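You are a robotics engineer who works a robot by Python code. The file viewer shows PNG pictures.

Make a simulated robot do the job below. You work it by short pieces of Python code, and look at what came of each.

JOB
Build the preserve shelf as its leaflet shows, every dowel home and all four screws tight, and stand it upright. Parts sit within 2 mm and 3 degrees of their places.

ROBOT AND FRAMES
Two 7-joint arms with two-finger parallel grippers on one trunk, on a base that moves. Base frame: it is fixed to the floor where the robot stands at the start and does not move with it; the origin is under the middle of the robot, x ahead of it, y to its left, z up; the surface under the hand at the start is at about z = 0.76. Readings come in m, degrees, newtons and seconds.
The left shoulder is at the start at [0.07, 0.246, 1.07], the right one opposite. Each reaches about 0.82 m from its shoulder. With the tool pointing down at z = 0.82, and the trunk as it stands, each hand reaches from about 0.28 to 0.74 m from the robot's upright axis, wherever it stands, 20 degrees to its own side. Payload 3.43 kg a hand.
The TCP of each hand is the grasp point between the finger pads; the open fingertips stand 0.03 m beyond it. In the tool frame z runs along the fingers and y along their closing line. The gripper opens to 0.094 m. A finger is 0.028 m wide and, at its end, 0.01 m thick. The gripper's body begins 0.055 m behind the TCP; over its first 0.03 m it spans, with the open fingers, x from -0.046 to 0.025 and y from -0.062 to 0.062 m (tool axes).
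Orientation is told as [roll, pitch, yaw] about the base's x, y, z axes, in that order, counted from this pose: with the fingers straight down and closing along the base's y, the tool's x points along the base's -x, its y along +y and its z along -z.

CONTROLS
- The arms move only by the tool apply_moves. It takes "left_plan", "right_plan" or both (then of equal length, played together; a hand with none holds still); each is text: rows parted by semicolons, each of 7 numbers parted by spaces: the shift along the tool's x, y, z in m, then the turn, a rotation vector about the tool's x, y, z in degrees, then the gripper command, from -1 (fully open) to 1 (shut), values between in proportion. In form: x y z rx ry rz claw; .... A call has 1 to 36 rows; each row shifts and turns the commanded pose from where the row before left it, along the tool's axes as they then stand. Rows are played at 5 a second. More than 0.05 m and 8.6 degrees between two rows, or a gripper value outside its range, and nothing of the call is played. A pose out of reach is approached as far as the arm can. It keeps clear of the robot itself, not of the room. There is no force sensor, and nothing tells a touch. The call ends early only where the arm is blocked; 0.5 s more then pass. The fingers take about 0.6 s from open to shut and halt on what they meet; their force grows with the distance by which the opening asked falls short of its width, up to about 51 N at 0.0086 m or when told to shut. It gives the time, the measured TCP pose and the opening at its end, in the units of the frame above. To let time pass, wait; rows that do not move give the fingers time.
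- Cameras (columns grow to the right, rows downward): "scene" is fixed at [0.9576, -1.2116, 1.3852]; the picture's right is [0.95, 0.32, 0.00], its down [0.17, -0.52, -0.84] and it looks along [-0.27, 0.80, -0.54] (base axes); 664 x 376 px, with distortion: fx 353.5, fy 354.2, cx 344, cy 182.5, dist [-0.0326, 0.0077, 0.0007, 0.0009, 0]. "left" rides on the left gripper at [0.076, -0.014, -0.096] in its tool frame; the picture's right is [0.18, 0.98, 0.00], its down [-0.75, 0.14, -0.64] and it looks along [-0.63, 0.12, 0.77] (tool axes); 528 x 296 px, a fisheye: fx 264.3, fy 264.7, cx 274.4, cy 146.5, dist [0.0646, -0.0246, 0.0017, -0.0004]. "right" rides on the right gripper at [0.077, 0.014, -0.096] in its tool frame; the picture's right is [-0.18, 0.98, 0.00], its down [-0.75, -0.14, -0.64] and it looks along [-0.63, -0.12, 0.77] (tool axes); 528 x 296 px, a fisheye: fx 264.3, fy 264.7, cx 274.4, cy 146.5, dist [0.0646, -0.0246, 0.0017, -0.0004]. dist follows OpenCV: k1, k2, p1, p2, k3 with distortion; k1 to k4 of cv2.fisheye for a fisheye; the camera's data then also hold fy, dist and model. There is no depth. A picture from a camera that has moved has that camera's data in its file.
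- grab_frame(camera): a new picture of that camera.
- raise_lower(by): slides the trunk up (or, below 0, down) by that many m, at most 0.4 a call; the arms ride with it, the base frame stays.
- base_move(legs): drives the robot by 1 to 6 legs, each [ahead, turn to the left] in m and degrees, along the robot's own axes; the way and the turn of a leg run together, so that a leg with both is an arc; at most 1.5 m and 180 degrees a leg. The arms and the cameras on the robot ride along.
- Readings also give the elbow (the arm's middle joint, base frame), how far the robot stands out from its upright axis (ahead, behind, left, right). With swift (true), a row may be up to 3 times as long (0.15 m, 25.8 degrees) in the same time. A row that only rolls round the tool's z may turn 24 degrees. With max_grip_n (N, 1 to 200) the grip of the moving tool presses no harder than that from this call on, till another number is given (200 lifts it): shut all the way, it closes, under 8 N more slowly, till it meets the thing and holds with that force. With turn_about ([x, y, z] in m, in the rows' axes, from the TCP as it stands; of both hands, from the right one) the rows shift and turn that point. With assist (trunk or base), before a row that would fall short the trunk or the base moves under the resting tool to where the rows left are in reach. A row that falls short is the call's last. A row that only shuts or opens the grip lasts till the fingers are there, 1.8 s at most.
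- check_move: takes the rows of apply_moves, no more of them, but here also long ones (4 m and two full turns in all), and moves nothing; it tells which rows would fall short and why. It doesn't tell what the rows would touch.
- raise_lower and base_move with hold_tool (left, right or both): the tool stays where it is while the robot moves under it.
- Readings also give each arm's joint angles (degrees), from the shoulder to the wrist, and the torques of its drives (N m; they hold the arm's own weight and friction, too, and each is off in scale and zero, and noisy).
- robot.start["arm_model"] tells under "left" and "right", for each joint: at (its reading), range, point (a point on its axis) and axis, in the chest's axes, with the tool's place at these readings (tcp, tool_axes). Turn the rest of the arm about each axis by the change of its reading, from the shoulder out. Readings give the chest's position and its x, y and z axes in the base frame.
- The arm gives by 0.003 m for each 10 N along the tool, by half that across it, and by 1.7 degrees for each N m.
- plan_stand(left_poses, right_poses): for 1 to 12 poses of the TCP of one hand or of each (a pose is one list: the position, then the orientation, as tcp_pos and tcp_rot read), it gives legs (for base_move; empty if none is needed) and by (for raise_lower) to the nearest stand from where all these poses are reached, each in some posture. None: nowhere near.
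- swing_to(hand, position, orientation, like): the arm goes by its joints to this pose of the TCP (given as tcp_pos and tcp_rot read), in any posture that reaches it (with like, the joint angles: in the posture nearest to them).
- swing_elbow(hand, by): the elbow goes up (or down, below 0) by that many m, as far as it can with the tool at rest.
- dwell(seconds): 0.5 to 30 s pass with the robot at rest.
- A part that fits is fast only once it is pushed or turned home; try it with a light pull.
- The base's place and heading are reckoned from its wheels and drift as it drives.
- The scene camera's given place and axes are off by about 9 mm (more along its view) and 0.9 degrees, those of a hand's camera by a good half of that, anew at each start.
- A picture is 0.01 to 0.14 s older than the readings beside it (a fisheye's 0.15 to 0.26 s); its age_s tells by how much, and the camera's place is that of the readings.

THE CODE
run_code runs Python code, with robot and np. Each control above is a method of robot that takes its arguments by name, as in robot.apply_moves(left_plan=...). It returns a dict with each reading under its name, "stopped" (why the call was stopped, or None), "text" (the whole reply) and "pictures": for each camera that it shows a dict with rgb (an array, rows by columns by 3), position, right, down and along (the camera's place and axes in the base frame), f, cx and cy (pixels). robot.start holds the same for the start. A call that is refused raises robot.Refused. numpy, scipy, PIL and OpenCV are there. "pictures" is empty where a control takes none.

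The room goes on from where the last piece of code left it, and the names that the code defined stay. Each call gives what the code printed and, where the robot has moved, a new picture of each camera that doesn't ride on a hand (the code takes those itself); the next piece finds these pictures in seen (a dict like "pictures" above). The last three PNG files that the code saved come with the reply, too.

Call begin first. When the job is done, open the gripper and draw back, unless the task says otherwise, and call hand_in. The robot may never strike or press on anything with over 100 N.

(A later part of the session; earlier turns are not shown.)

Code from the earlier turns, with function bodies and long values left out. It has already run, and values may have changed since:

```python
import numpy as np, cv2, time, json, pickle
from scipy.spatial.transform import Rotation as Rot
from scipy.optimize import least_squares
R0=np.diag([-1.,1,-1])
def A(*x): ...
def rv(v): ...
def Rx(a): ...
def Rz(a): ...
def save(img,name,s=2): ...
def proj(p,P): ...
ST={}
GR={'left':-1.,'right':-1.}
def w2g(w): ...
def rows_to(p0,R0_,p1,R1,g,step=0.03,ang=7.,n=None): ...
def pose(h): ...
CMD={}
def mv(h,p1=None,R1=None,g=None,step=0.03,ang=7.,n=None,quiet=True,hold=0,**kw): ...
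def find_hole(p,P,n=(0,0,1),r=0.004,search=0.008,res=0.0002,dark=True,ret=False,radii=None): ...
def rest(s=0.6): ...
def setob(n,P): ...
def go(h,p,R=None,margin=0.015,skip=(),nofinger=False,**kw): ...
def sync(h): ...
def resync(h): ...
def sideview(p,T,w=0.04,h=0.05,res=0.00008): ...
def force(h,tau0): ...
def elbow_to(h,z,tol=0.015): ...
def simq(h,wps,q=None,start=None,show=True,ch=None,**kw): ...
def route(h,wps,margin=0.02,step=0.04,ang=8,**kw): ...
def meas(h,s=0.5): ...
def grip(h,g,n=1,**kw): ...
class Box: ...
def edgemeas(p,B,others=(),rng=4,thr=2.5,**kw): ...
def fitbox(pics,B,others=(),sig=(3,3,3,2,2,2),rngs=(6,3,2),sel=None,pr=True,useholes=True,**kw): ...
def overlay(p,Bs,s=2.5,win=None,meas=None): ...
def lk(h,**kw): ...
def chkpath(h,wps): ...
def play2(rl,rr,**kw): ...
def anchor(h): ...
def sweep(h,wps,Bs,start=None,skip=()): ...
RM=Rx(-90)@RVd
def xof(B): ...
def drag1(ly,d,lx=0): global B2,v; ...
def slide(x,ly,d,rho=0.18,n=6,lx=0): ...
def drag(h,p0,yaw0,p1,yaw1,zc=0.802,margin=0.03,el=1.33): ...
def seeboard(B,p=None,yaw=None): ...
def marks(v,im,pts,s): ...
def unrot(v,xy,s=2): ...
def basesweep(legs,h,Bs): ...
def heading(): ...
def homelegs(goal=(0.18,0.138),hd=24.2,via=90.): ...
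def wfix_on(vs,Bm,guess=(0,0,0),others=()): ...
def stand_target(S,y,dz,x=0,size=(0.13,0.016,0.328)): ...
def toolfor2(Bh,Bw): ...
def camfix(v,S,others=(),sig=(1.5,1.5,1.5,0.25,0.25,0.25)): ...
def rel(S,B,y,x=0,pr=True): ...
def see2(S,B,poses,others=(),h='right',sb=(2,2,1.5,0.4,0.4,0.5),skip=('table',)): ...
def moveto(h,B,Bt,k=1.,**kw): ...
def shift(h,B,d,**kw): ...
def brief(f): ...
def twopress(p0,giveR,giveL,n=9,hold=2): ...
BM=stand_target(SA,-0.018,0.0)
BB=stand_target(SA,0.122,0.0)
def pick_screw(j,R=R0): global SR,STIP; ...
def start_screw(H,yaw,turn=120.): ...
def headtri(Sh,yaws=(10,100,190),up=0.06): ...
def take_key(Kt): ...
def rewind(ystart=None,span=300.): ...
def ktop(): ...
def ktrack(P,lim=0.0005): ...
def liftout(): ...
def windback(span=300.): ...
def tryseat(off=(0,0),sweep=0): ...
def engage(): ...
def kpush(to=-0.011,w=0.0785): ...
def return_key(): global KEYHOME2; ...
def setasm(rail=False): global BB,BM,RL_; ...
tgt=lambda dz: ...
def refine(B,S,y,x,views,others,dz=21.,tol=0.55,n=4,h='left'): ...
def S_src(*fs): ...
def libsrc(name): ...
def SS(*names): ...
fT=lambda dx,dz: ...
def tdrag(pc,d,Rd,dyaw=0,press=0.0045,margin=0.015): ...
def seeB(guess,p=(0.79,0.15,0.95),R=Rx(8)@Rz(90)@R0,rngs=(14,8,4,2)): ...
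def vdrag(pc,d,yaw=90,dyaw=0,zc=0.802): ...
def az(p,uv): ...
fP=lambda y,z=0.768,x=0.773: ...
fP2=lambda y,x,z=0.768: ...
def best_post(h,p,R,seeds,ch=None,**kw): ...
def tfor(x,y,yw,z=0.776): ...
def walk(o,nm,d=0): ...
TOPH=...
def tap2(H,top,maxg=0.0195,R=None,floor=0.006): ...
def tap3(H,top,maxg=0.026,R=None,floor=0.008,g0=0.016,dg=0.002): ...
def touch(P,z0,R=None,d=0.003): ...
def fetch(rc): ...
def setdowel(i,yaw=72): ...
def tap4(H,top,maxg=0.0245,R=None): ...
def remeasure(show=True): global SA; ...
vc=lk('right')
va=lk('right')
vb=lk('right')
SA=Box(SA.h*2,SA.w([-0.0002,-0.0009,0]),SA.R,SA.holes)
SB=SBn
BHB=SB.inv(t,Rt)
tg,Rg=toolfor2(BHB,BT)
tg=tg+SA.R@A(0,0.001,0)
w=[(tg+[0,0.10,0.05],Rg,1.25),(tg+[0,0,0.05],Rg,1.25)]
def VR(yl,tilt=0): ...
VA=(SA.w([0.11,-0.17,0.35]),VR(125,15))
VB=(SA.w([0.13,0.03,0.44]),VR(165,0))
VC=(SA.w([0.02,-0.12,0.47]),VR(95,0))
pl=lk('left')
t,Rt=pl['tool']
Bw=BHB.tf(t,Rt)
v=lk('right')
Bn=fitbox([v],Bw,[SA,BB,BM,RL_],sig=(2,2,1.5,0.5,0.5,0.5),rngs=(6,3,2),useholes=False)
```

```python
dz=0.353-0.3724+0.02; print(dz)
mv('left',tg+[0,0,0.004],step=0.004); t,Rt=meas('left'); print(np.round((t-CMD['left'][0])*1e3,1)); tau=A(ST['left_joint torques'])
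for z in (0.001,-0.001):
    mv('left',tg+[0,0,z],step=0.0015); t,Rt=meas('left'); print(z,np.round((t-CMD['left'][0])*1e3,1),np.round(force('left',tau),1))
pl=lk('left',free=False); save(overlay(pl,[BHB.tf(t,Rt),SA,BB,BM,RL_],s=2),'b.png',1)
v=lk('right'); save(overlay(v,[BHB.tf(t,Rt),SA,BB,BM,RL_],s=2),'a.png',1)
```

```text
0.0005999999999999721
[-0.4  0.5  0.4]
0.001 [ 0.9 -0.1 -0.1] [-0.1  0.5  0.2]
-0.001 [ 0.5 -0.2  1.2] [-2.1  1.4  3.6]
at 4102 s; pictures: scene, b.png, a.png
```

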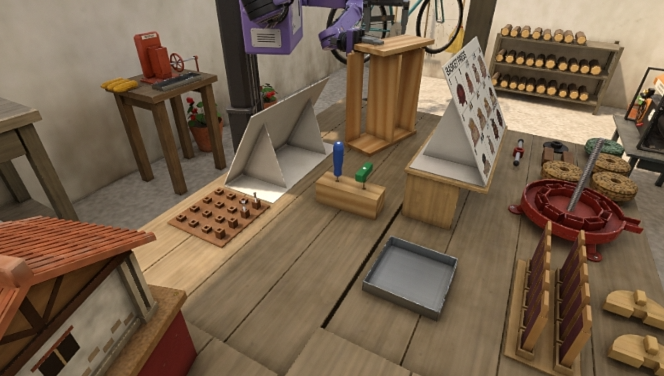

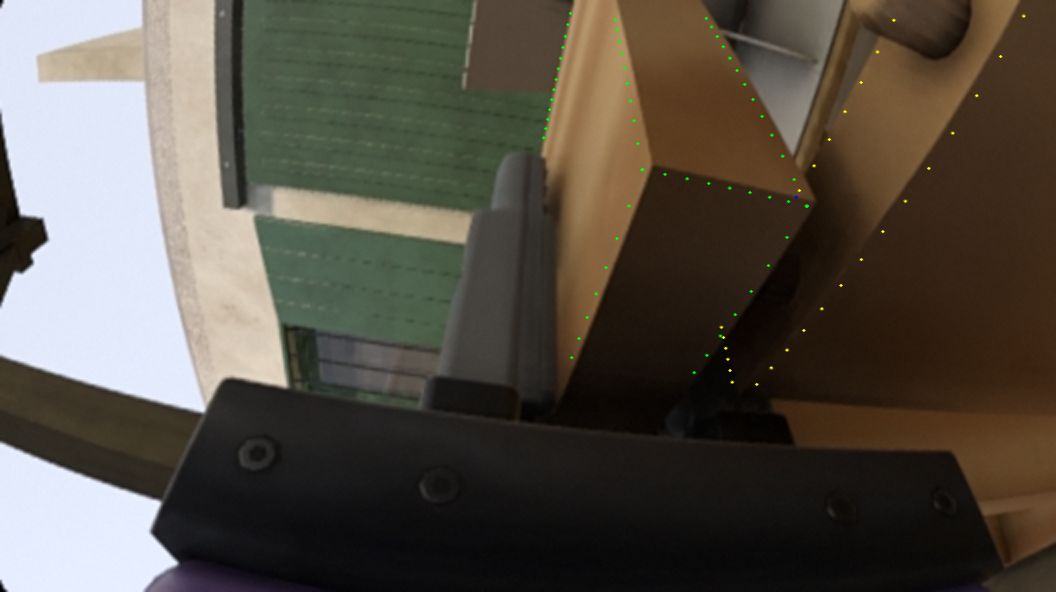

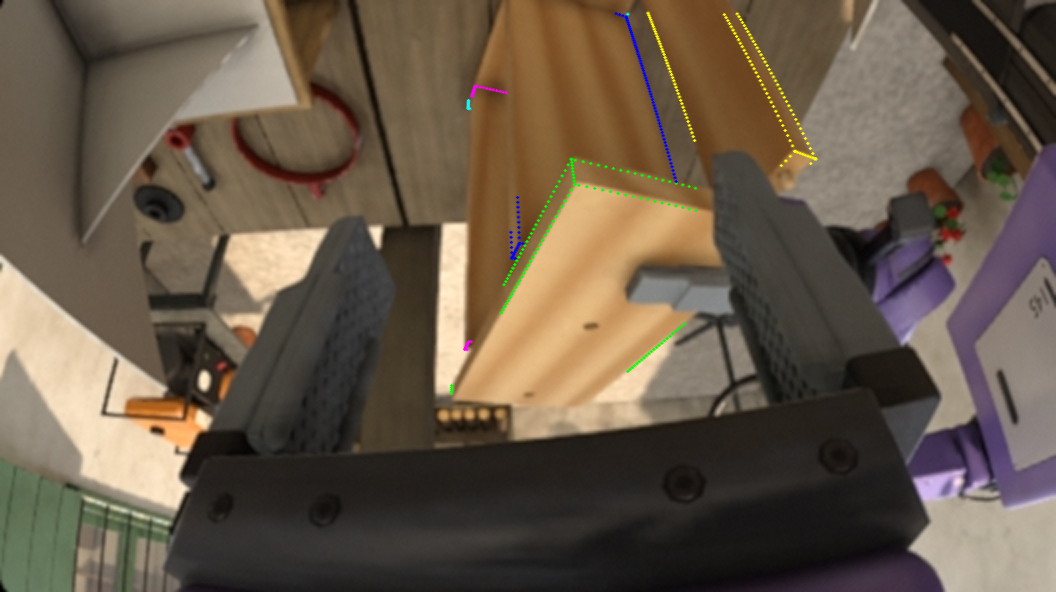

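```python
mv('left',tg+[0,0,-0.0003],step=0.002); grip('left',w2g(0.03),2); grip('left',w2g(0.042),2)
zt=Rg[:,2]; print(simq('left',[(tg-zt*0.085,Rg)],skip=('B','asm'))); print(chkpath('left',[(tg-zt*0.085,Rg)]))
mv('left',tg-zt*0.085,Rg,step=0.012); print(ST['left_joint angles'])
Bw=Box(SB.h*2,SA.w([-0.001,0.041,0.353]),SA.R@Rx(180),SB.holes)
v=lk('right'); Bn=fitbox([v],Bw,[SA,BB,BM,RL_],sig=(2,2,0.3,0.1,0.1,1),rngs=(6,3,2),useholes=False); print(np.round(SA.l(Bn.c),4),np.round(Rot.from_matrix(SA.R.T@Bn.R@Rx(180)).as_rotvec(degrees=True),2)); save(overlay(v,[Bn,SA,BB,BM,RL_],s=2),'a.png',1)
pl=lk('left'); save(overlay(pl,[Bn,SA,BB,BM,RL_],s=2),'b.png',1); Bw=Bn; setob('B',Bw.pts())
```

```text
[0.572 0.137 1.12 ] (0.084, 'cam/leaflet', 0, 0.25) 0.0 [ 93.  -2.  68. 123. -46. 113. -17.]  el [0.42 0.48 1.24]
((0.084, 'cam/leaflet', 0, 0.25), 0, np.float64(20.87750094379392))
every row is in reach
[91.9, -1.7, 67.8, 122.8, -47.1, 113.6, -17.9]
fit dx [ 0.28 -0.62 -0.82 -0.    0.04  0.05] sd [0.19 0.49 0.35 0.09 0.11 0.08] n 133 holes 0 med 0.11
[-0.0005  0.0405  0.3522] [-0.01  0.04  0.05]
at 4107 s; pictures: scene, a.png, b.png
```

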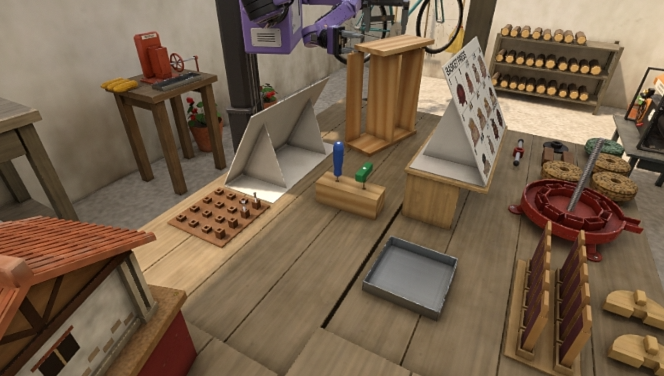

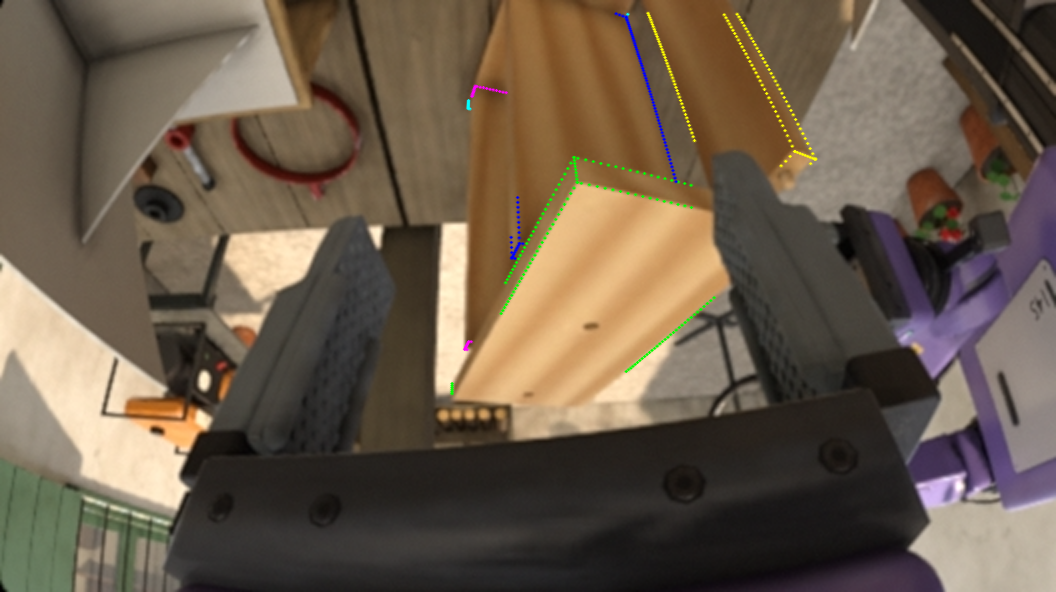

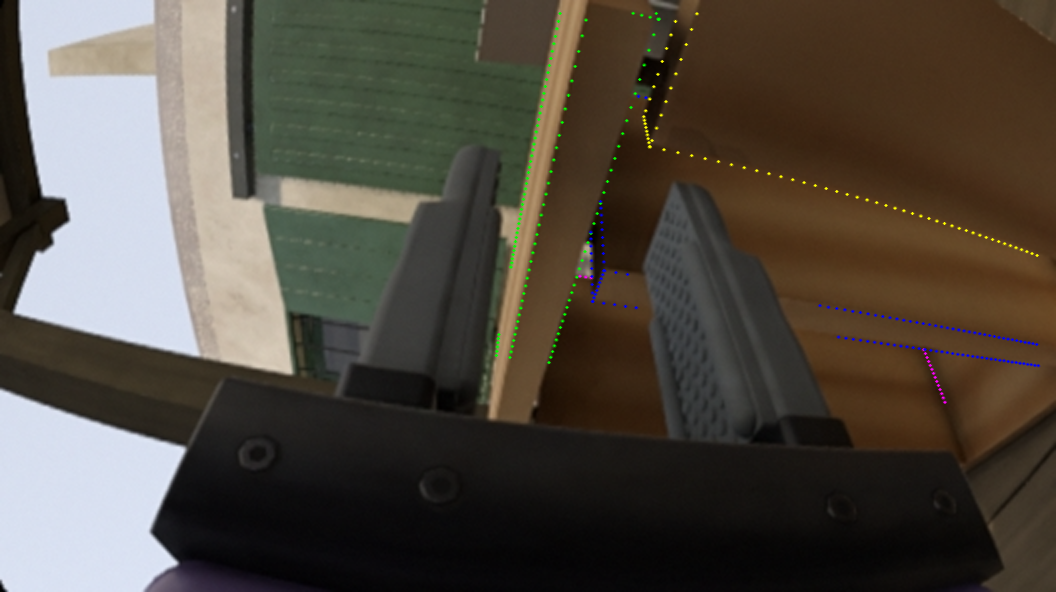

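```python
RW=SA.R@RM; g2_=SA.w([-0.024,0.0565,0.3528])
w=[(SA.w([-0.112,0.0565,0.3528]),RW,1.25),(g2_,RW)]
print(simq('left',w,skip=('B',))); print(simq('left',w[:1]))
route('left',w[:1],margin=0.005,step=0.02); anchor('left'); pl=lk('left'); save(overlay(pl,[Bw,SA,BB,BM,RL_],s=2),'b.png',1)
go('left',g2_,RW,margin=0.004,skip=('B',),step=0.012); t,Rt=meas('left'); print(np.round((t-g2_)*1e3,1))
VT1=(SA.w([0.03,-0.05,0.50]),VR(100,0)); VT2=(SA.w([0.06,0.10,0.49]),VR(135,0))
print(simq('right',[(VT1[0],VT1[1],1.36),VT2]))
route('right',[(VT1[0],VT1[1],1.36)]); v1=lk('right'); save(overlay(v1,[Bw,SA,BB,BM,RL_],s=2),'a.png',1)
route('right',[VT2]); v2=lk('right'); save(overlay(v2,[Bw,SA,BB,BM,RL_],s=2),'c.png',1)
```

```text
[0.606 0.254 1.121] (0.015, 'finger/asm', 0, 0.4) 0.0 [ 96.  29.  62. 130. -45.  74.   4.] [ 96.  29.  62. 130. -45.  74.   4.] el [0.34 0.61 1.25]
[0.69  0.227 1.121] (0.022, 'body/asm', 0, 1.0) 0.0 [ 94.  18.  67. 112. -38.  65.  10.]  el [0.38 0.57 1.25]
((0.015, 'finger/asm', 0, 0.4), 0, np.float64(13.614067771458025))
[0.606 0.254 1.121] (0.015, 'finger/asm', 0, 0.4) 0.0 [ 96.  29.  62. 130. -45.  74.   4.] [ 96.  29.  62. 130. -45.  74.   4.] el [0.34 0.61 1.25]
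((0.015, 'finger/asm', 0, 0.4), 0, np.float64(13.614067771458025))
[-1.5 -1.1  0.9]
[0.708 0.109 1.268] (0.092, 'finger/B', 0, 0.43) 0.0 [ 144.   48.   59.   96.  -14. -122.   25.] [ 132.   51.   74.   96.  -14. -132.   35.] el [ 0.57 -0.18  1.36]
[0.783 0.242 1.258] (0.075, 'finger/other finger', 0, 0.86) 0.0 [ 114.   22.   87.   58.  -23. -136.   -4.]  el [ 0.61 -0.03  1.34]
((0.075, 'finger/other finger', 0, 0.86), 0, np.float64(26.27479973833877))
at 4119 s; pictures: scene, b.png, a.png, c.png
```

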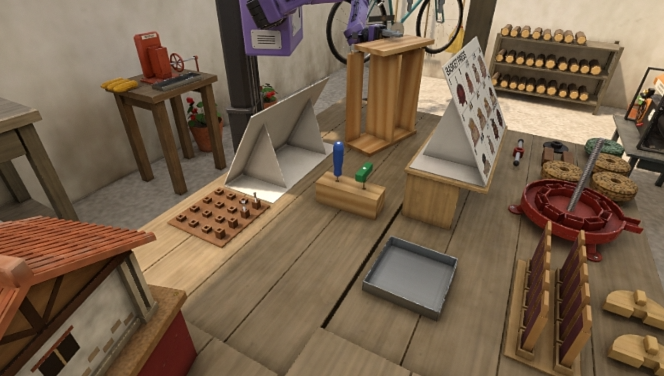

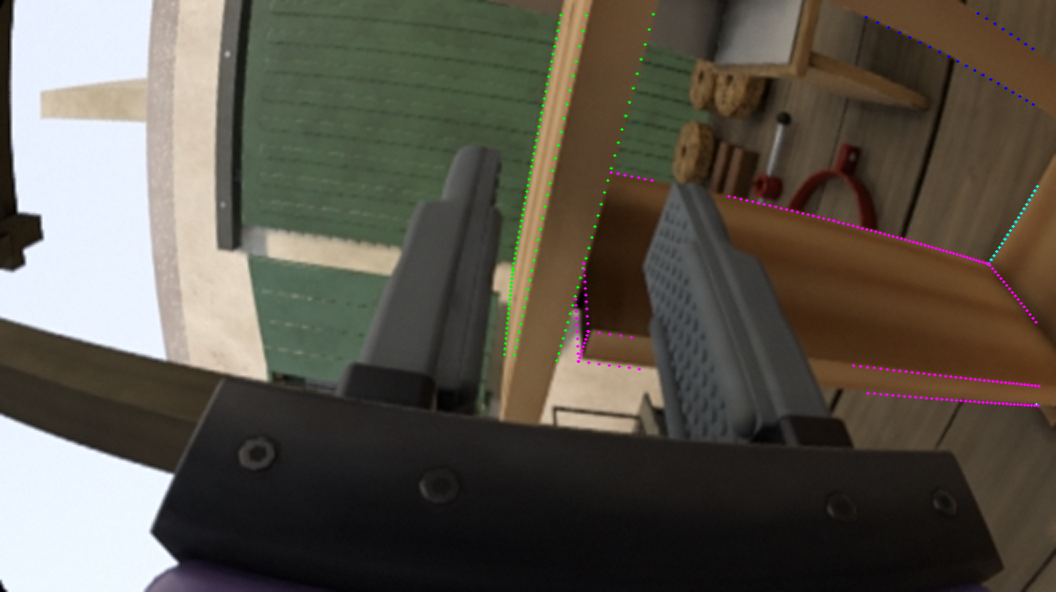

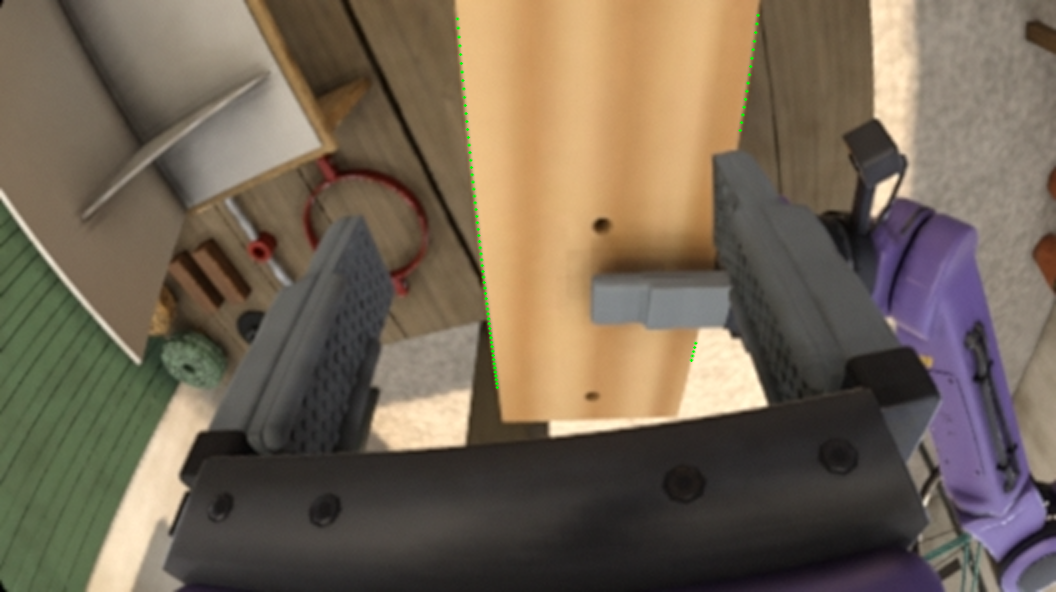

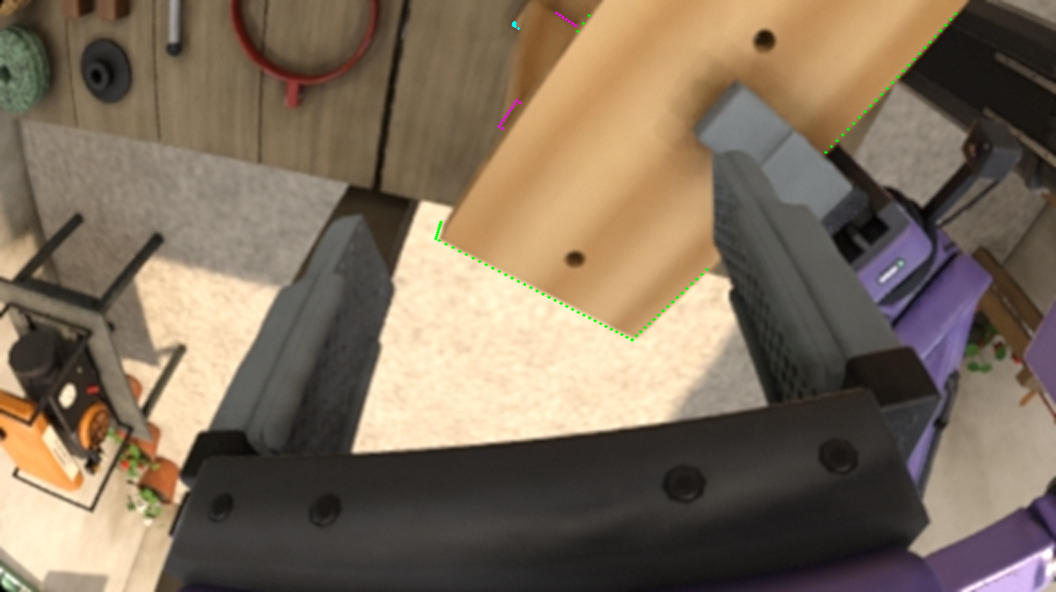

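```python
mv('left',g2_-[0,0,0.0007],step=0.002); grip('left',w2g(0.028),2); print(grip('left',1,3)); t,Rt=meas('left'); print(np.round((t-CMD['left'][0])*1e3,1),np.round(Rot.from_matrix(Rt@CMD['left'][1].T).as_rotvec(degrees=True),2))
mv('left',CMD['left'][0]+[0,0,0.005],step=0.002); mv('left',CMD['left'][0]+SA.R@A(0,-0.0405,0),step=0.008); t,Rt=meas('left'); print(np.round(SA.l(t)*1e3,1))
Bw=Box(SB.h*2,SA.w([0,0,0.357]),SA.R@Rx(180),SB.holes); setob('B',Bw.pts())
print(SB.holes)
def thru(v,B,yl):
    P=B.w([0,-yl,-0.008]); o=find_hole(v,P,r=0.0042,search=0.005)
    return o
VS=[(SA.w([0,0.11,0.43+0.029]),Rz(72)@R0),(SA.w([0,0.0,0.43+0.029]),Rz(72)@R0),(SA.w([-0.03,-0.10,0.44+0.029]),Rz(72)@R0)]
print(simq('right',VS))
vs=[]
for p,R in VS: go('right',p,R); vs.append(lk('right'))
for v,yl,v0,i in ((vs[0],0.122,vc,6),(vs[1],-0.018,va,7),(vs[2],-0.018,vb,7)):
    o=thru(v,Bw,yl); o0=find_hole(v0,SA.w(TOPH[i]),r=0.0023,search=0.006)
    print(yl,'B hole',np.round((SA.l(o['P'])-[0,yl,0])[:2]*1e3,2),'r %.1f s %.2f e %.2f'%(o['r']*1e3,o['s'],o['e']*1e3),'pilot',np.round((SA.l(o0['P'])-[0,yl,0])[:2]*1e3,2))
for n,v in zip('abc',vs): save(overlay(v,[Bw,SA,BB,BM,RL_],s=2),n+'.png',1)
```

```text
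0.0203
[ 0.9 -1.1  0.5] [ 0.05  0.08 -0.23]
[-23.8  15.3 356.2]
[(array([ 0.04 , -0.122,  0.008]), (0, 0, 1), 0.0036), (array([ 0.   , -0.122,  0.008]), (0, 0, 1), 0.0031), (array([-0.04 , -0.122,  0.008]), (0, 0, 1), 0.0036), (array([0.04 , 0.018, 0.008]), (0, 0, 1), 0.0036), (array([0.   , 0.018, 0.008]), (0, 0, 1), 0.0031), (array([-0.04 ,  0.018,  0.008]), (0, 0, 1), 0.0036), (array([-0.057,  0.092,  0.008]), (0, 0, 1), 0.0036), (array([-0.057,  0.128,  0.008]), (0, 0, 1), 0.0036)]
[0.729 0.27  1.227] (0.053, 'finger/other body', 0, 1.0) 0.0 [ 120.   23.   76.   73.  -23. -119.   40.]  el [ 0.6  -0.04  1.37]
[0.695 0.166 1.227] (0.029, 'finger/other body', 0, 1.0) 0.0 [ 127.   45.   74.   98.  -22. -120.   44.]  el [ 0.59 -0.15  1.36]
[0.636 0.08  1.237] (0.03, 'finger/other body', 0, 0.2) 0.0 [ 138.   63.   71.  117.  -14. -128.   52.]  el [ 0.55 -0.23  1.34]
((0.029, 'finger/other body', 0, 1.0), 0, np.float64(26.669949156826277))
0.122 B hole [-0.93 -0.38] r 5.1 s 1.00 e 0.21 pilot [-0.47 -0.55]
-0.018 B hole [-0.33 -0.47] r 5.0 s 1.15 e 0.49 pilot [0.14 0.58]
-0.018 B hole [ 0.27 -0.52] r 4.6 s 0.93 e 0.26 pilot [ 0.   -0.26]
at 4132 s; pictures: scene, a.png, b.png, c.png
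```

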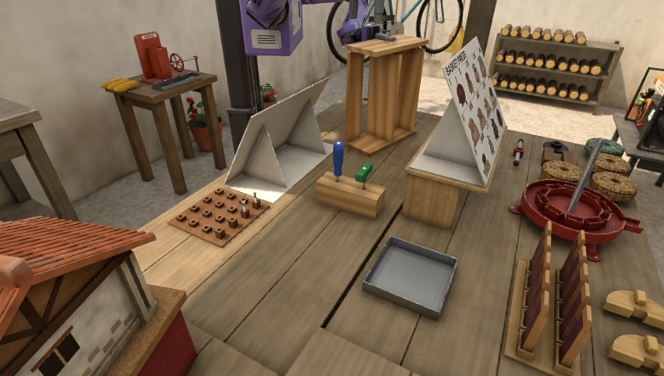

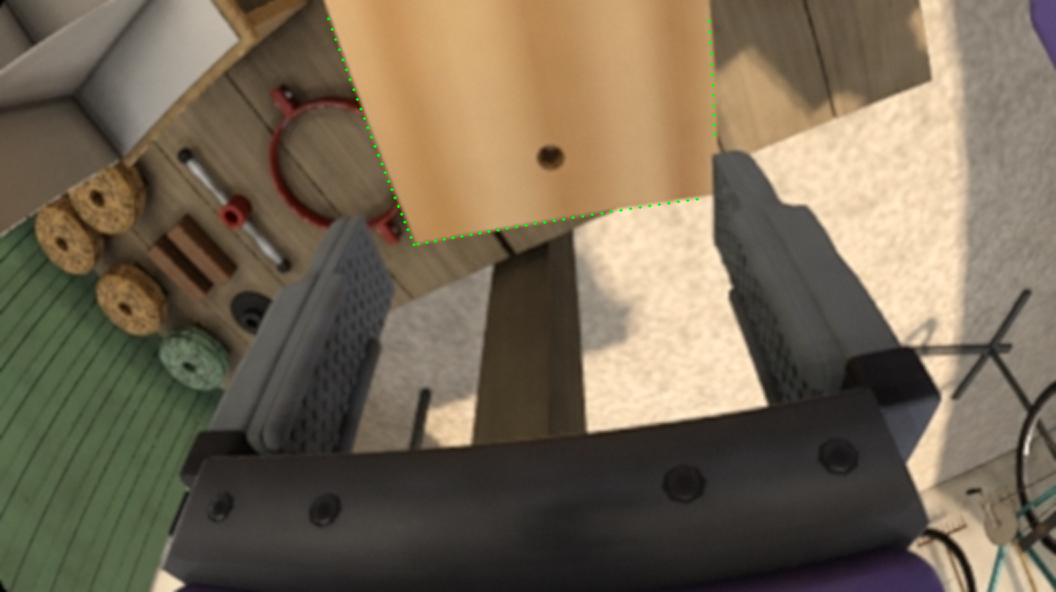

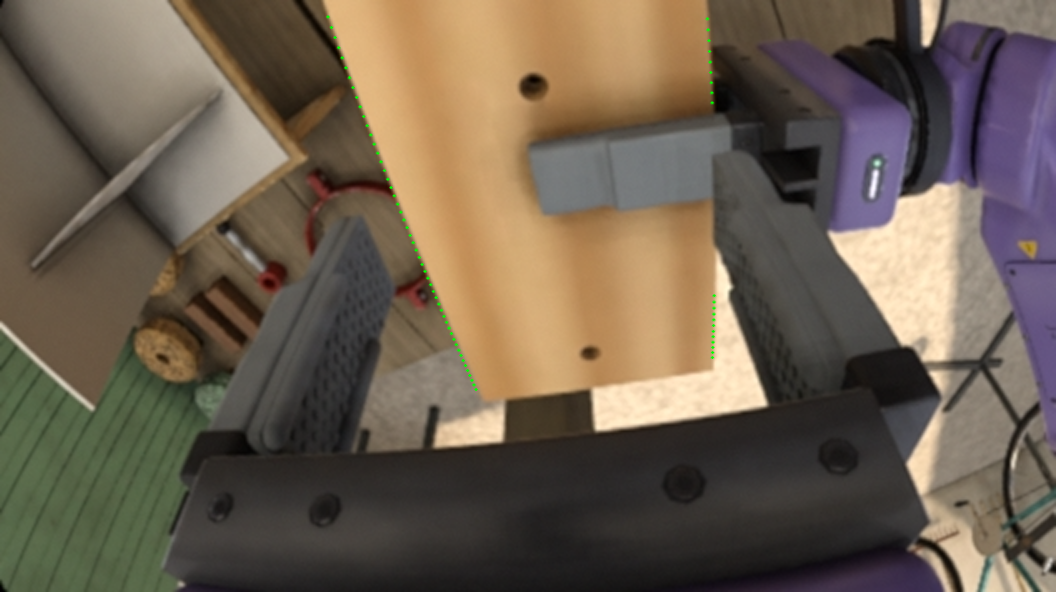

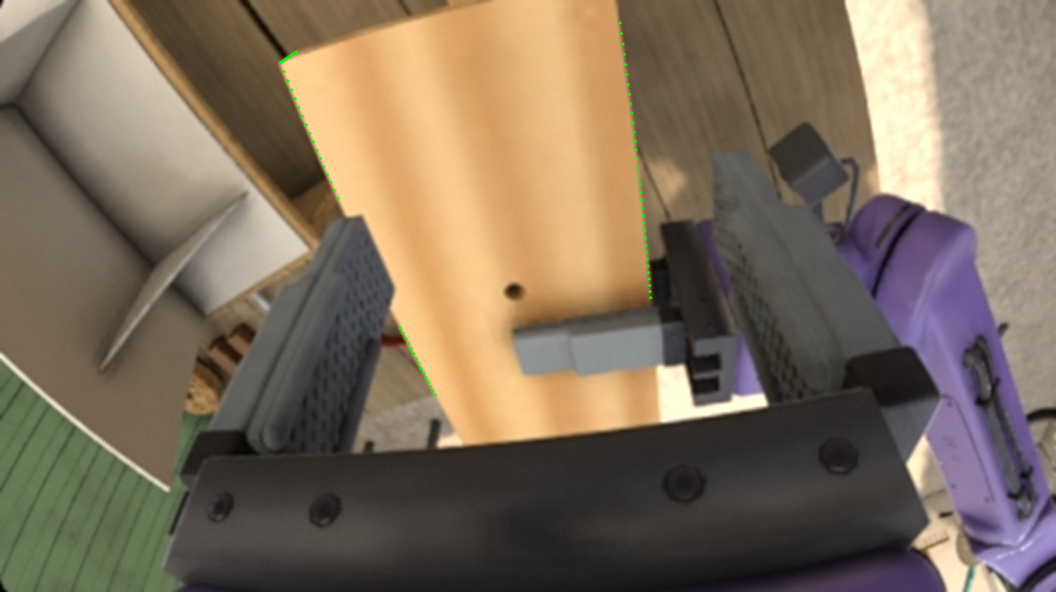

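```python
def fitgroup(pics,Bs,others=(),c0=None,sig=(2,2,1,0.3,0.3,0.3),rngs=(4,2),R_=None):
    c0=Bs[0].c if c0 is None else c0; R_=SA.R if R_ is None else R_; x=np.zeros(6); sig=A(sig)
    def mvd(B,x): Rc=R_@rv(x[3:])@R_.T; return Box(B.h*2,c0+R_@x[:3]*1e-3+Rc@(B.c-c0),Rc@B.R,B.holes)
    for rng in rngs:
        Bc=[mvd(B,x) for B in Bs]; M=[(p,k,edgemeas(p,B,list(others)+[o for o in Bc if o is not B],rng)) for p in pics for k,B in enumerate(Bc)]
        def res(x):
            out=[x/sig]
            for p,k,(Pl,uv,N,w,_) in M:
                if len(Pl): out.append(((proj(p,mvd(Bs[k],x).w(Pl))-uv)*N).sum(1)*w/0.4)
            return np.concatenate(out)
        s=least_squares(res,x,loss='cauchy',f_scale=max(1,rng/2)); x=s.x
    sd=np.sqrt(np.diag(np.linalg.inv(s.jac.T@s.jac)))
    return x,sd,[mvd(B,x) for B in Bs],len(s.fun)-6
VE=(SA.w([0.11,-0.19,0.45]),VR(120,20)); VF=(SA.w([0.125,0.03,0.45]),VR(150,10)); VG=(SA.w([0.02,-0.22,0.45]),VR(95,15))
print(simq('right',[VG+(1.3,),VE,VF]))
route('right',[VG+(1.3,)]); vg=lk('right'); route('right',[VE]); ve=lk('right'); route('right',[VF]); vf=lk('right')
ct=SA.w([0,0,0.34])
for nm,ps in (('g',[vg]),('e',[ve]),('f',[vf]),('all',[vg,ve,vf])):
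    xa,sa,_,na=fitgroup(ps,[SA,BB,BM,RL_],[Bw],ct); xb,sb,_,nb=fitgroup(ps,[Bw],[SA,BB,BM,RL_],ct)
    print(nm,'asm',np.round(xa,2),np.round(sa[:3],2),na,'\n   B',np.round(xb,2),np.round(sb[:3],2),nb)
for n,v in zip('abc',(vg,ve,vf)): save(overlay(v,[Bw,SA,BB,BM,RL_],s=2),n+'.png',1)
```

```text
[ 0.646 -0.05   1.218] (0.065, 'finger/B', 0, 0.67) 0.0 [ 142.   98.   73.  126.  -16. -137.   35.] [  65.  103.  144.  126.  -21. -119.   18.] el [ 0.43 -0.33  1.28]
[ 0.741 -0.049  1.218] (0.073, 'finger/B', 0, 0.25) 0.0001 [  66.   81.  144.  100.  -17. -139.    1.]  el [ 0.52 -0.29  1.23]
[0.823 0.156 1.218] (0.054, 'finger/B', 0, 0.33) 0.0 [  90.   33.  124.   64.  -23. -163.   -4.]  el [ 0.63 -0.08  1.25]
((0.054, 'finger/B', 0, 0.33), 0.0001, np.float64(1.3814807810779826))
g asm [ 0.93  0.4  -1.22  0.01 -0.14  0.2 ] [0.31 0.81 1.13] 221 
   B [-0.08 -0.32  0.07  0.26 -0.04  0.2 ] [0.16 0.57 0.34] 118
e asm [ 0.67  0.39 -0.23  0.   -0.13 -0.56] [0.25 0.31 0.46] 246 
   B [-0.41 -0.1  -0.17 -0.01  0.37  0.11] [0.48 0.69 0.54] 111
f asm [ 1.22 -0.97 -0.28  0.15 -0.15  0.17] [0.21 0.15 0.34] 256 
   B [ 0.53 -1.77  0.51  0.09  0.17  0.25] [0.14 0.22 0.1 ] 192
all asm [ 1.3  -0.91 -0.31  0.16 -0.1   0.19] [0.1  0.1  0.24] 710 
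   B [-0.14 -0.9  -0.08 -0.02  0.2   0.21] [0.08 0.12 0.09] 427
at 4142 s; pictures: scene, a.png, b.png, c.png
```

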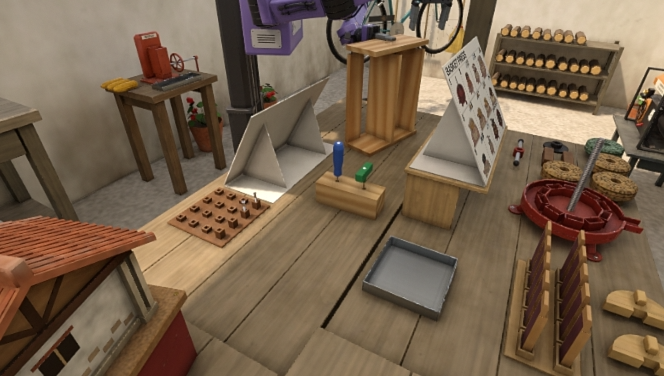

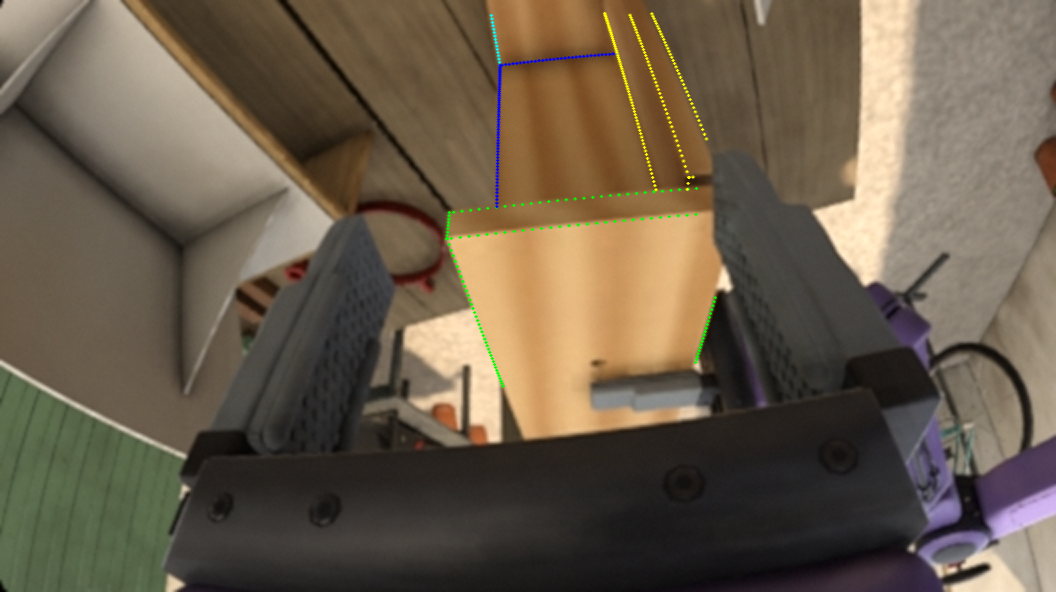

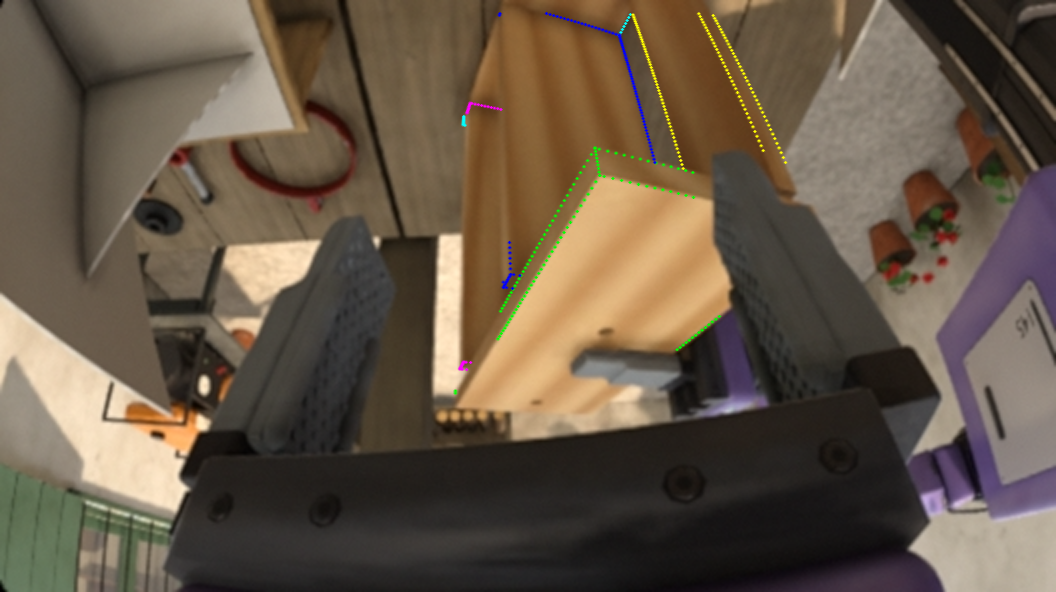

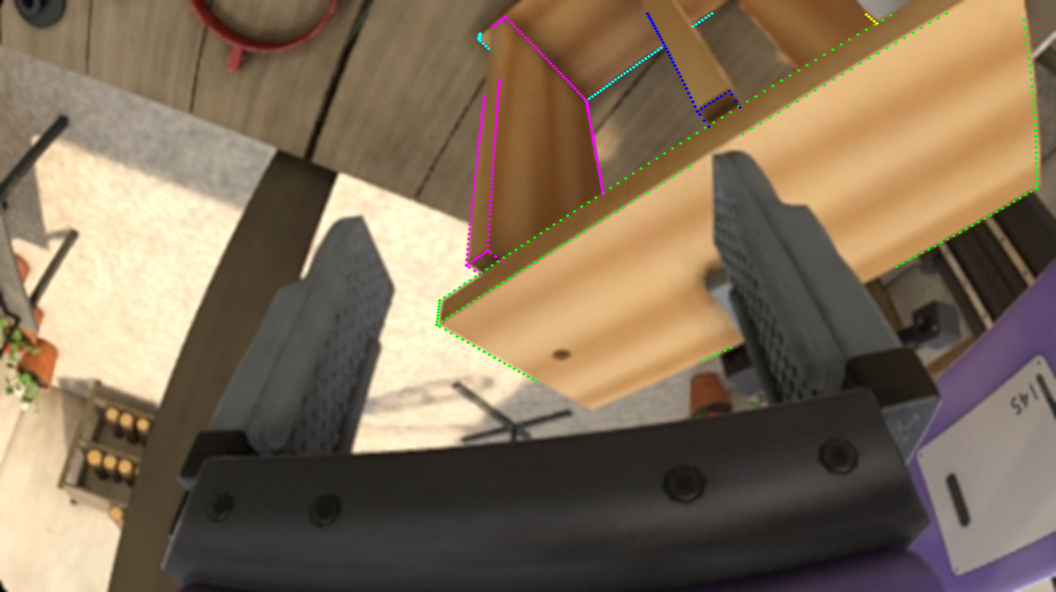

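```python
print(ST['right_joint angles']); elbow_to('right',1.33); print(ST['right_joint angles']); anchor('right')
t0,_=meas('left'); print('left now',np.round(SA.l(t0)*1e3,1),'cmd',np.round(SA.l(CMD['left'][0])*1e3,1))
want=SA.l(t0)+[0.0007,0.00055,0]
def lgo(z,want,n=3,tol=0.00035):
    for k in range(n):
        t,_=meas('left'); e=want-SA.l(t); e[2]=0
        c=SA.l(CMD['left'][0])
        if np.abs(e).max()<tol and abs(c[2]-z)<1e-4: break
        c=c+e*0.9*(np.abs(e)>tol*0.6); c[2]=z; mv('left',SA.w(c),step=0.001)
    t,_=meas('left'); print('at',np.round(SA.l(t)*1e3,2),'want',np.round(want*1e3,2)); return t
t=lgo(0.3550,want,n=4)
def relB(Bw):
    v=lk('right'); xa,sa,_,na=fitgroup([v],[SA,BB,BM,RL_],[Bw],ct); xb,sb,Bn,nb=fitgroup([v],[Bw],[SA,BB,BM,RL_],ct,sig=(2,2,3,0.6,0.6,0.3),rngs=(6,4,2))
    print('asm',np.round(xa,2),'B',np.round(xb,2),'rel',np.round(xb-xa,2)); return v,Bn[0]
v,Bn=relB(Box(SB.h*2,SA.w([0,0,0.355]),Bw.R))
```

```text
[99.1, 36.7, 105.1, 63.6, -26.8, -141.6, -21.4]
[113.2, 36.9, 80.5, 63.0, -21.1, -125.7, -35.2]
left now [-23.4  15.4 356.5] cmd [-24.   16.  357.1]
at [-22.4   15.79 355.78] want [-22.7   15.99 356.49]
asm [ 0.07 -0.36 -0.61  0.17 -0.1   0.13] B [ 1.11 -1.51  0.85  0.06  0.18  0.26] rel [ 1.04 -1.16  1.47 -0.11  0.28  0.13]
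at 4150 s; pictures: scene
```

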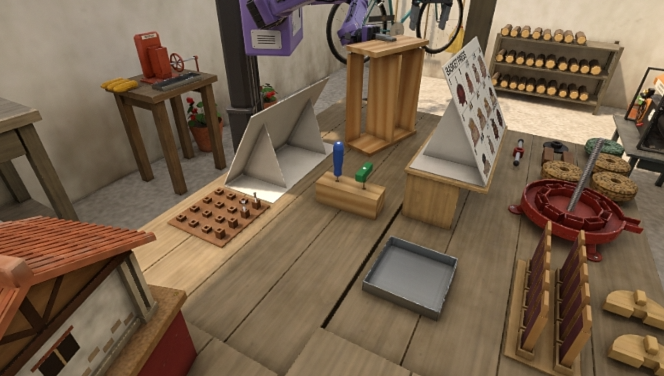

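```python
rest(0.5); tauL=A(ST['left_joint torques']); c=SA.l(CMD['left'][0])
for z in (0.352,0.349,0.346,0.343):
    mv('left',SA.w([c[0],c[1],z]),step=0.0015); t,Rt=meas('left'); print(z,np.round(SA.l(t)*1e3,1),np.round(Rot.from_matrix(RW.T@Rt).as_rotvec(degrees=True)@RM.T,2),np.round(SA.R.T@force('left',tauL),1))
v,Bn=relB(Box(SB.h*2,SA.w([0,0,SA.l(t)[2]]),Bw.R)); save(overlay(v,[Bn,SA,BB,BM,RL_],s=2),'a.png',1)
pl=lk('left',free=False); save(overlay(pl,[Bn,SA,BB,BM,RL_],s=2),'b.png',1)
```

```text
0.352 [-23.3  14.8 351.8] [ 0.09  0.17 -0.16] [-0.   0.3  0.5]
0.349 [-22.8  15.5 350. ] [-0.    0.03 -0.2 ] [0.3 1.6 2.5]
0.346 [-22.9  15.4 349.8] [-0.09 -0.07 -0.25] [ 0.1  3.8 10.3]
left at [0.6786 0.1877 1.117 ] [-90.3   0.1  71.9] err mm [0.3 0.8 6. ] deg [-0.2 -0.3 -0.2] w 0.0203
0.343 [-21.5  14.9 349.7] [-0.1  -0.28 -0.19] [ 2.8  2.7 16.3]
asm [ 1.18 -1.18 -1.55  0.19 -0.07  0.14] B [ 1.65 -1.5  -0.54 -0.13 -0.17  0.21] rel [ 0.48 -0.32  1.01 -0.32 -0.1   0.07]
at 4157 s; pictures: scene, a.png, b.png
```

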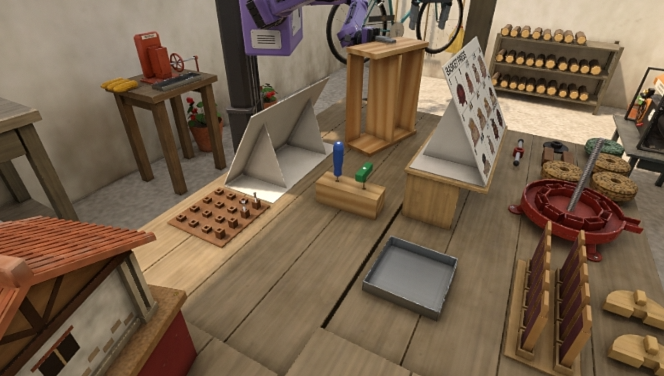

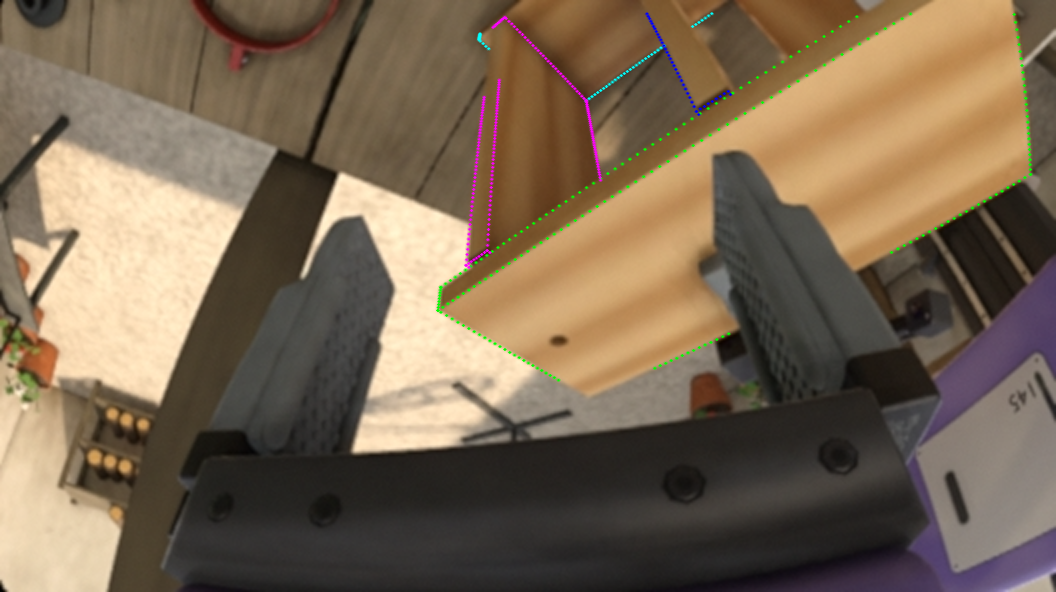

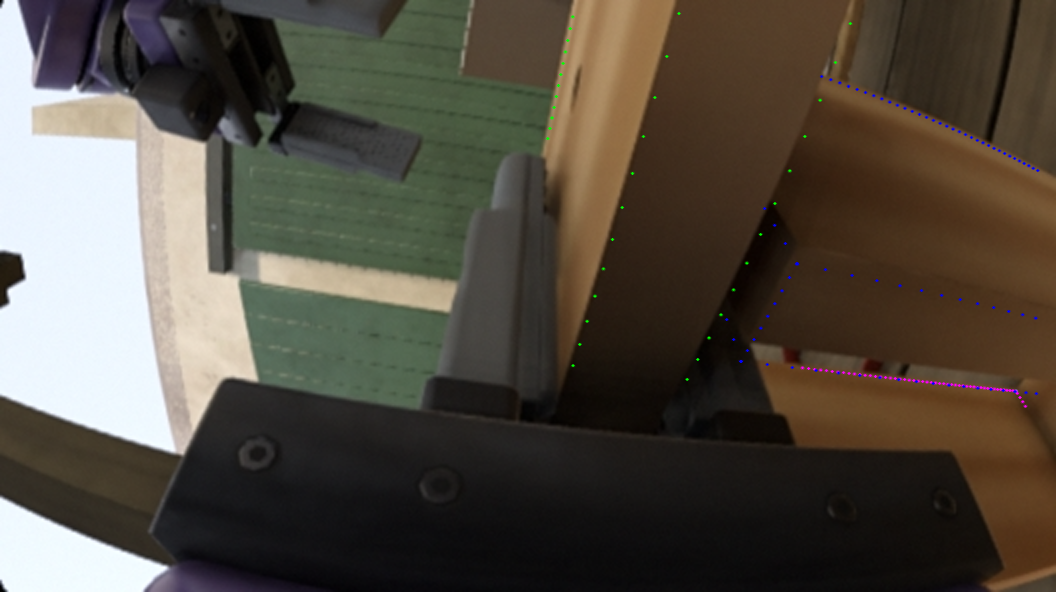

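```python
mv('left',SA.w([c[0],c[1],0.3492]),step=0.003)
ZB=0.352+0.768   # outer face of side B when home
def press3(x,y,gap0,gapto,maxR=0.021,maxL=0.011,dstep=0.003,useleft=True,share=0.5):
    R=Rz(72)@R0; p=lambda g: A(*SA.w([x,y,0])[:2],ZB+0.030+g)
    if np.linalg.norm((CMD['right'][0]-p(0))[:2])>0.004:
        go('right',A(*CMD['right'][0][:2],max(CMD['right'][0][2],1.215)),skip=('B','asm')); go('right',p(0.065),R,g=1,skip=('B',)); anchor('right')
    go('right',p(gap0+0.004),R,step=0.015,skip=('B','asm'),margin=0.008); rest(0.5); tR=A(ST['right_joint torques']); tL=A(ST['left_joint torques'])
    l0,RL=CMD['left']; la=pose('left')[0][2]; z=gap0; lat=np.zeros(3); hs=[]; log=[]; dl=0; first=True
    while True:
        z-=dstep*(0.7 if first else 1); tgt=p(z)-lat
        if useleft and not first: dl=min(dl+dstep,(la-pose('left')[0][2])+maxL)
        tl=l0-[0,0,dl]; first=False
        r=play2(rows_to(*CMD['left'],tl,RL,GR['left'],n=1),rows_to(*CMD['right'],tgt,R,1,n=1)); CMD['right']=(tgt,R); CMD['left']=(tl,RL)
        if r['stopped']: sync('left'); sync('right'); break
        t=pose('right')[0]; g=t[2]-p(0)[2]; hs.append(g); e=(t-p(0))*[1,1,0]; lat=lat+0.5*np.clip(e,-0.002,0.002)*(np.abs(e)>0.001)
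        log.append('%.1f/%.0f/%.0f+%.0fN(L%.1f)'%(g*1e3,(g-z)*1e3,force('right',tR)[2],force('left',tL)[2],(SA.l(pose('left')[0])[2]-0.344)*1e3))
        if g-z+dstep>maxR+0.001 or g<gapto: break
    print(' '.join(log))
    zl=pose('left')[0][2]; tl=A(l0[0],l0[1],zl if useleft else l0[2]); pr=CMD['right'][0]; tgt=A(pr[0],pr[1],max(pr[2]+0.008,p(hs[-1]+0.008)[2]))
    play2(rows_to(*CMD['left'],tl,CMD['left'][1],GR['left'],n=6),rows_to(*CMD['right'],tgt,CMD['right'][1],1,n=6)); CMD['left']=(tl,CMD['left'][1]); CMD['right']=(tgt,CMD['right'][1])
    rest(0.5); resync('right'); mv('right',p(hs[-1]+0.004),R,step=0.006); mv('right',p(hs[-1]-0.0015),step=0.003); t,_=meas('right'); g=t[2]-p(0)[2]; mv('right',p(0.03))
    print('light touch: gap %.1f'%(g*1e3),'left err',np.round((pose('left')[0]-CMD['left'][0])*1e3,1)); return g
gb=press3(0,0.105,0.006,0.0025)
```

```text
5.6/2/2+0N(L5.7) 5.5/5/9+7N(L5.6) 5.7/8/14+11N(L5.1) 2.7/8/17+18N(L4.5) 2.5/11/20+22N(L3.8)
light touch: gap 2.5 left err [ 0.2  0.8 -0.3]
at 4172 s; pictures: scene
```

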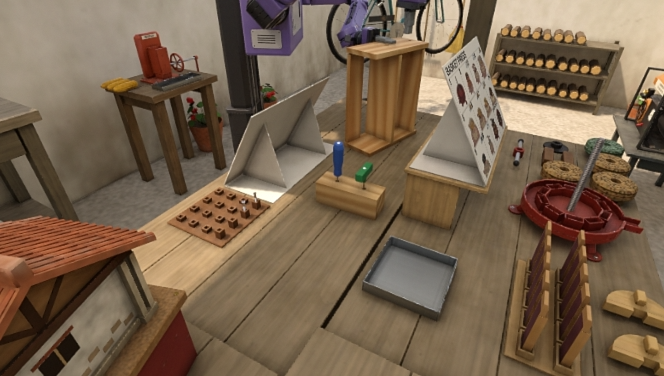

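```python
gr=press3(-0.04,-0.105,0.006,0.0003)
```

```text
3.4/-1/5+0N(L3.3) 3.3/2/10+7N(L3.9) 4.3/6/16+16N(L3.5) 2.2/7/20+23N(L3.2) 3.0/11/26+24N(L2.9) 1.4/12/30+25N(L2.8) 1.0/15/38+25N(L2.6) 0.9/18/44+22N(L2.5) 0.4/20/50+22N(L1.7)
STOPPED stopped in row 2 (right hand): the arm was blocked; the commanded pose is now the measured one
light touch: gap -0.1 left err [-0.  -0.3  0.5]
at 4189 s; pictures: scene
```

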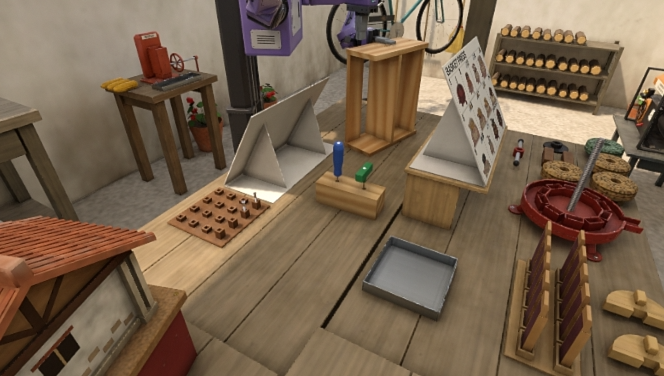

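```python
print(ST['left_width'],np.round(SA.l(CMD['left'][0])*1e3,1))
gb=press3(0,0.115,0.003,-0.0012,maxR=0.022)
```

```text
0.0203 [-22.5  15.1 345.7]
2.3/1/3+-0N(L2.2) 2.2/4/8+7N(L2.2) 1.9/7/14+13N(L2.0) 1.7/10/20+19N(L1.7) 1.2/12/24+25N(L1.4) -0.7/13/30+25N(L1.2) -1.0/16/34+23N(L1.1) -0.5/20/39+23N(L0.8) -0.8/22/46+23N(L0.6)
light touch: gap -0.1 left err [0.6 0.5 0.4]
at 4205 s; pictures: scene
```

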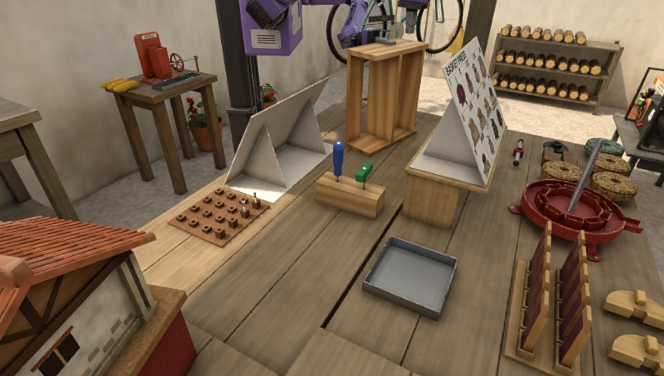

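```python
gm=press3(0.025,-0.035,0.002,-0.0015,maxR=0.019)
go('right',A(*CMD['right'][0][:2],1.22),skip=('B','asm'))
grip('left',w2g(0.045),2); go('left',SA.w([-0.115,0.015,0.345]),RW,skip=('B',),margin=0.003,step=0.015); anchor('left')
Bw=Box(SB.h*2,SA.w([0,0,0.344]),SA.R@Rx(180),SB.holes); setob('B',Bw.pts())
def seam(v,P,w=0.06,h=0.04):
    im,f=sideview(v,P,w,h,0.00012); return np.clip(im*1.5,0,255).astype(np.uint8)
ims=[]
for y,z in ((0.075,0.325),(-0.05,0.325)):
    go('left',SA.w([-0.118,y,z]),RW,margin=0.005); pl=lk('left'); ims.append(overlay(pl,[],s=2)*1.0*1.4)
save(ims[0],'a.png',1); save(ims[1],'b.png',1)
```

```text
-0.5/-0/4+-0N(L0.9) -0.5/3/12+7N(L0.9) -0.6/5/15+13N(L0.9) -0.6/8/22+20N(L0.9) 0.1/12/29+25N(L0.8) -0.0/15/34+24N(L0.8) -0.1/18/41+24N(L0.8)
light touch: gap 0.7 left err [ 0.9 -0.9 -1.2]
at 4229 s; pictures: scene, a.png, b.png
```

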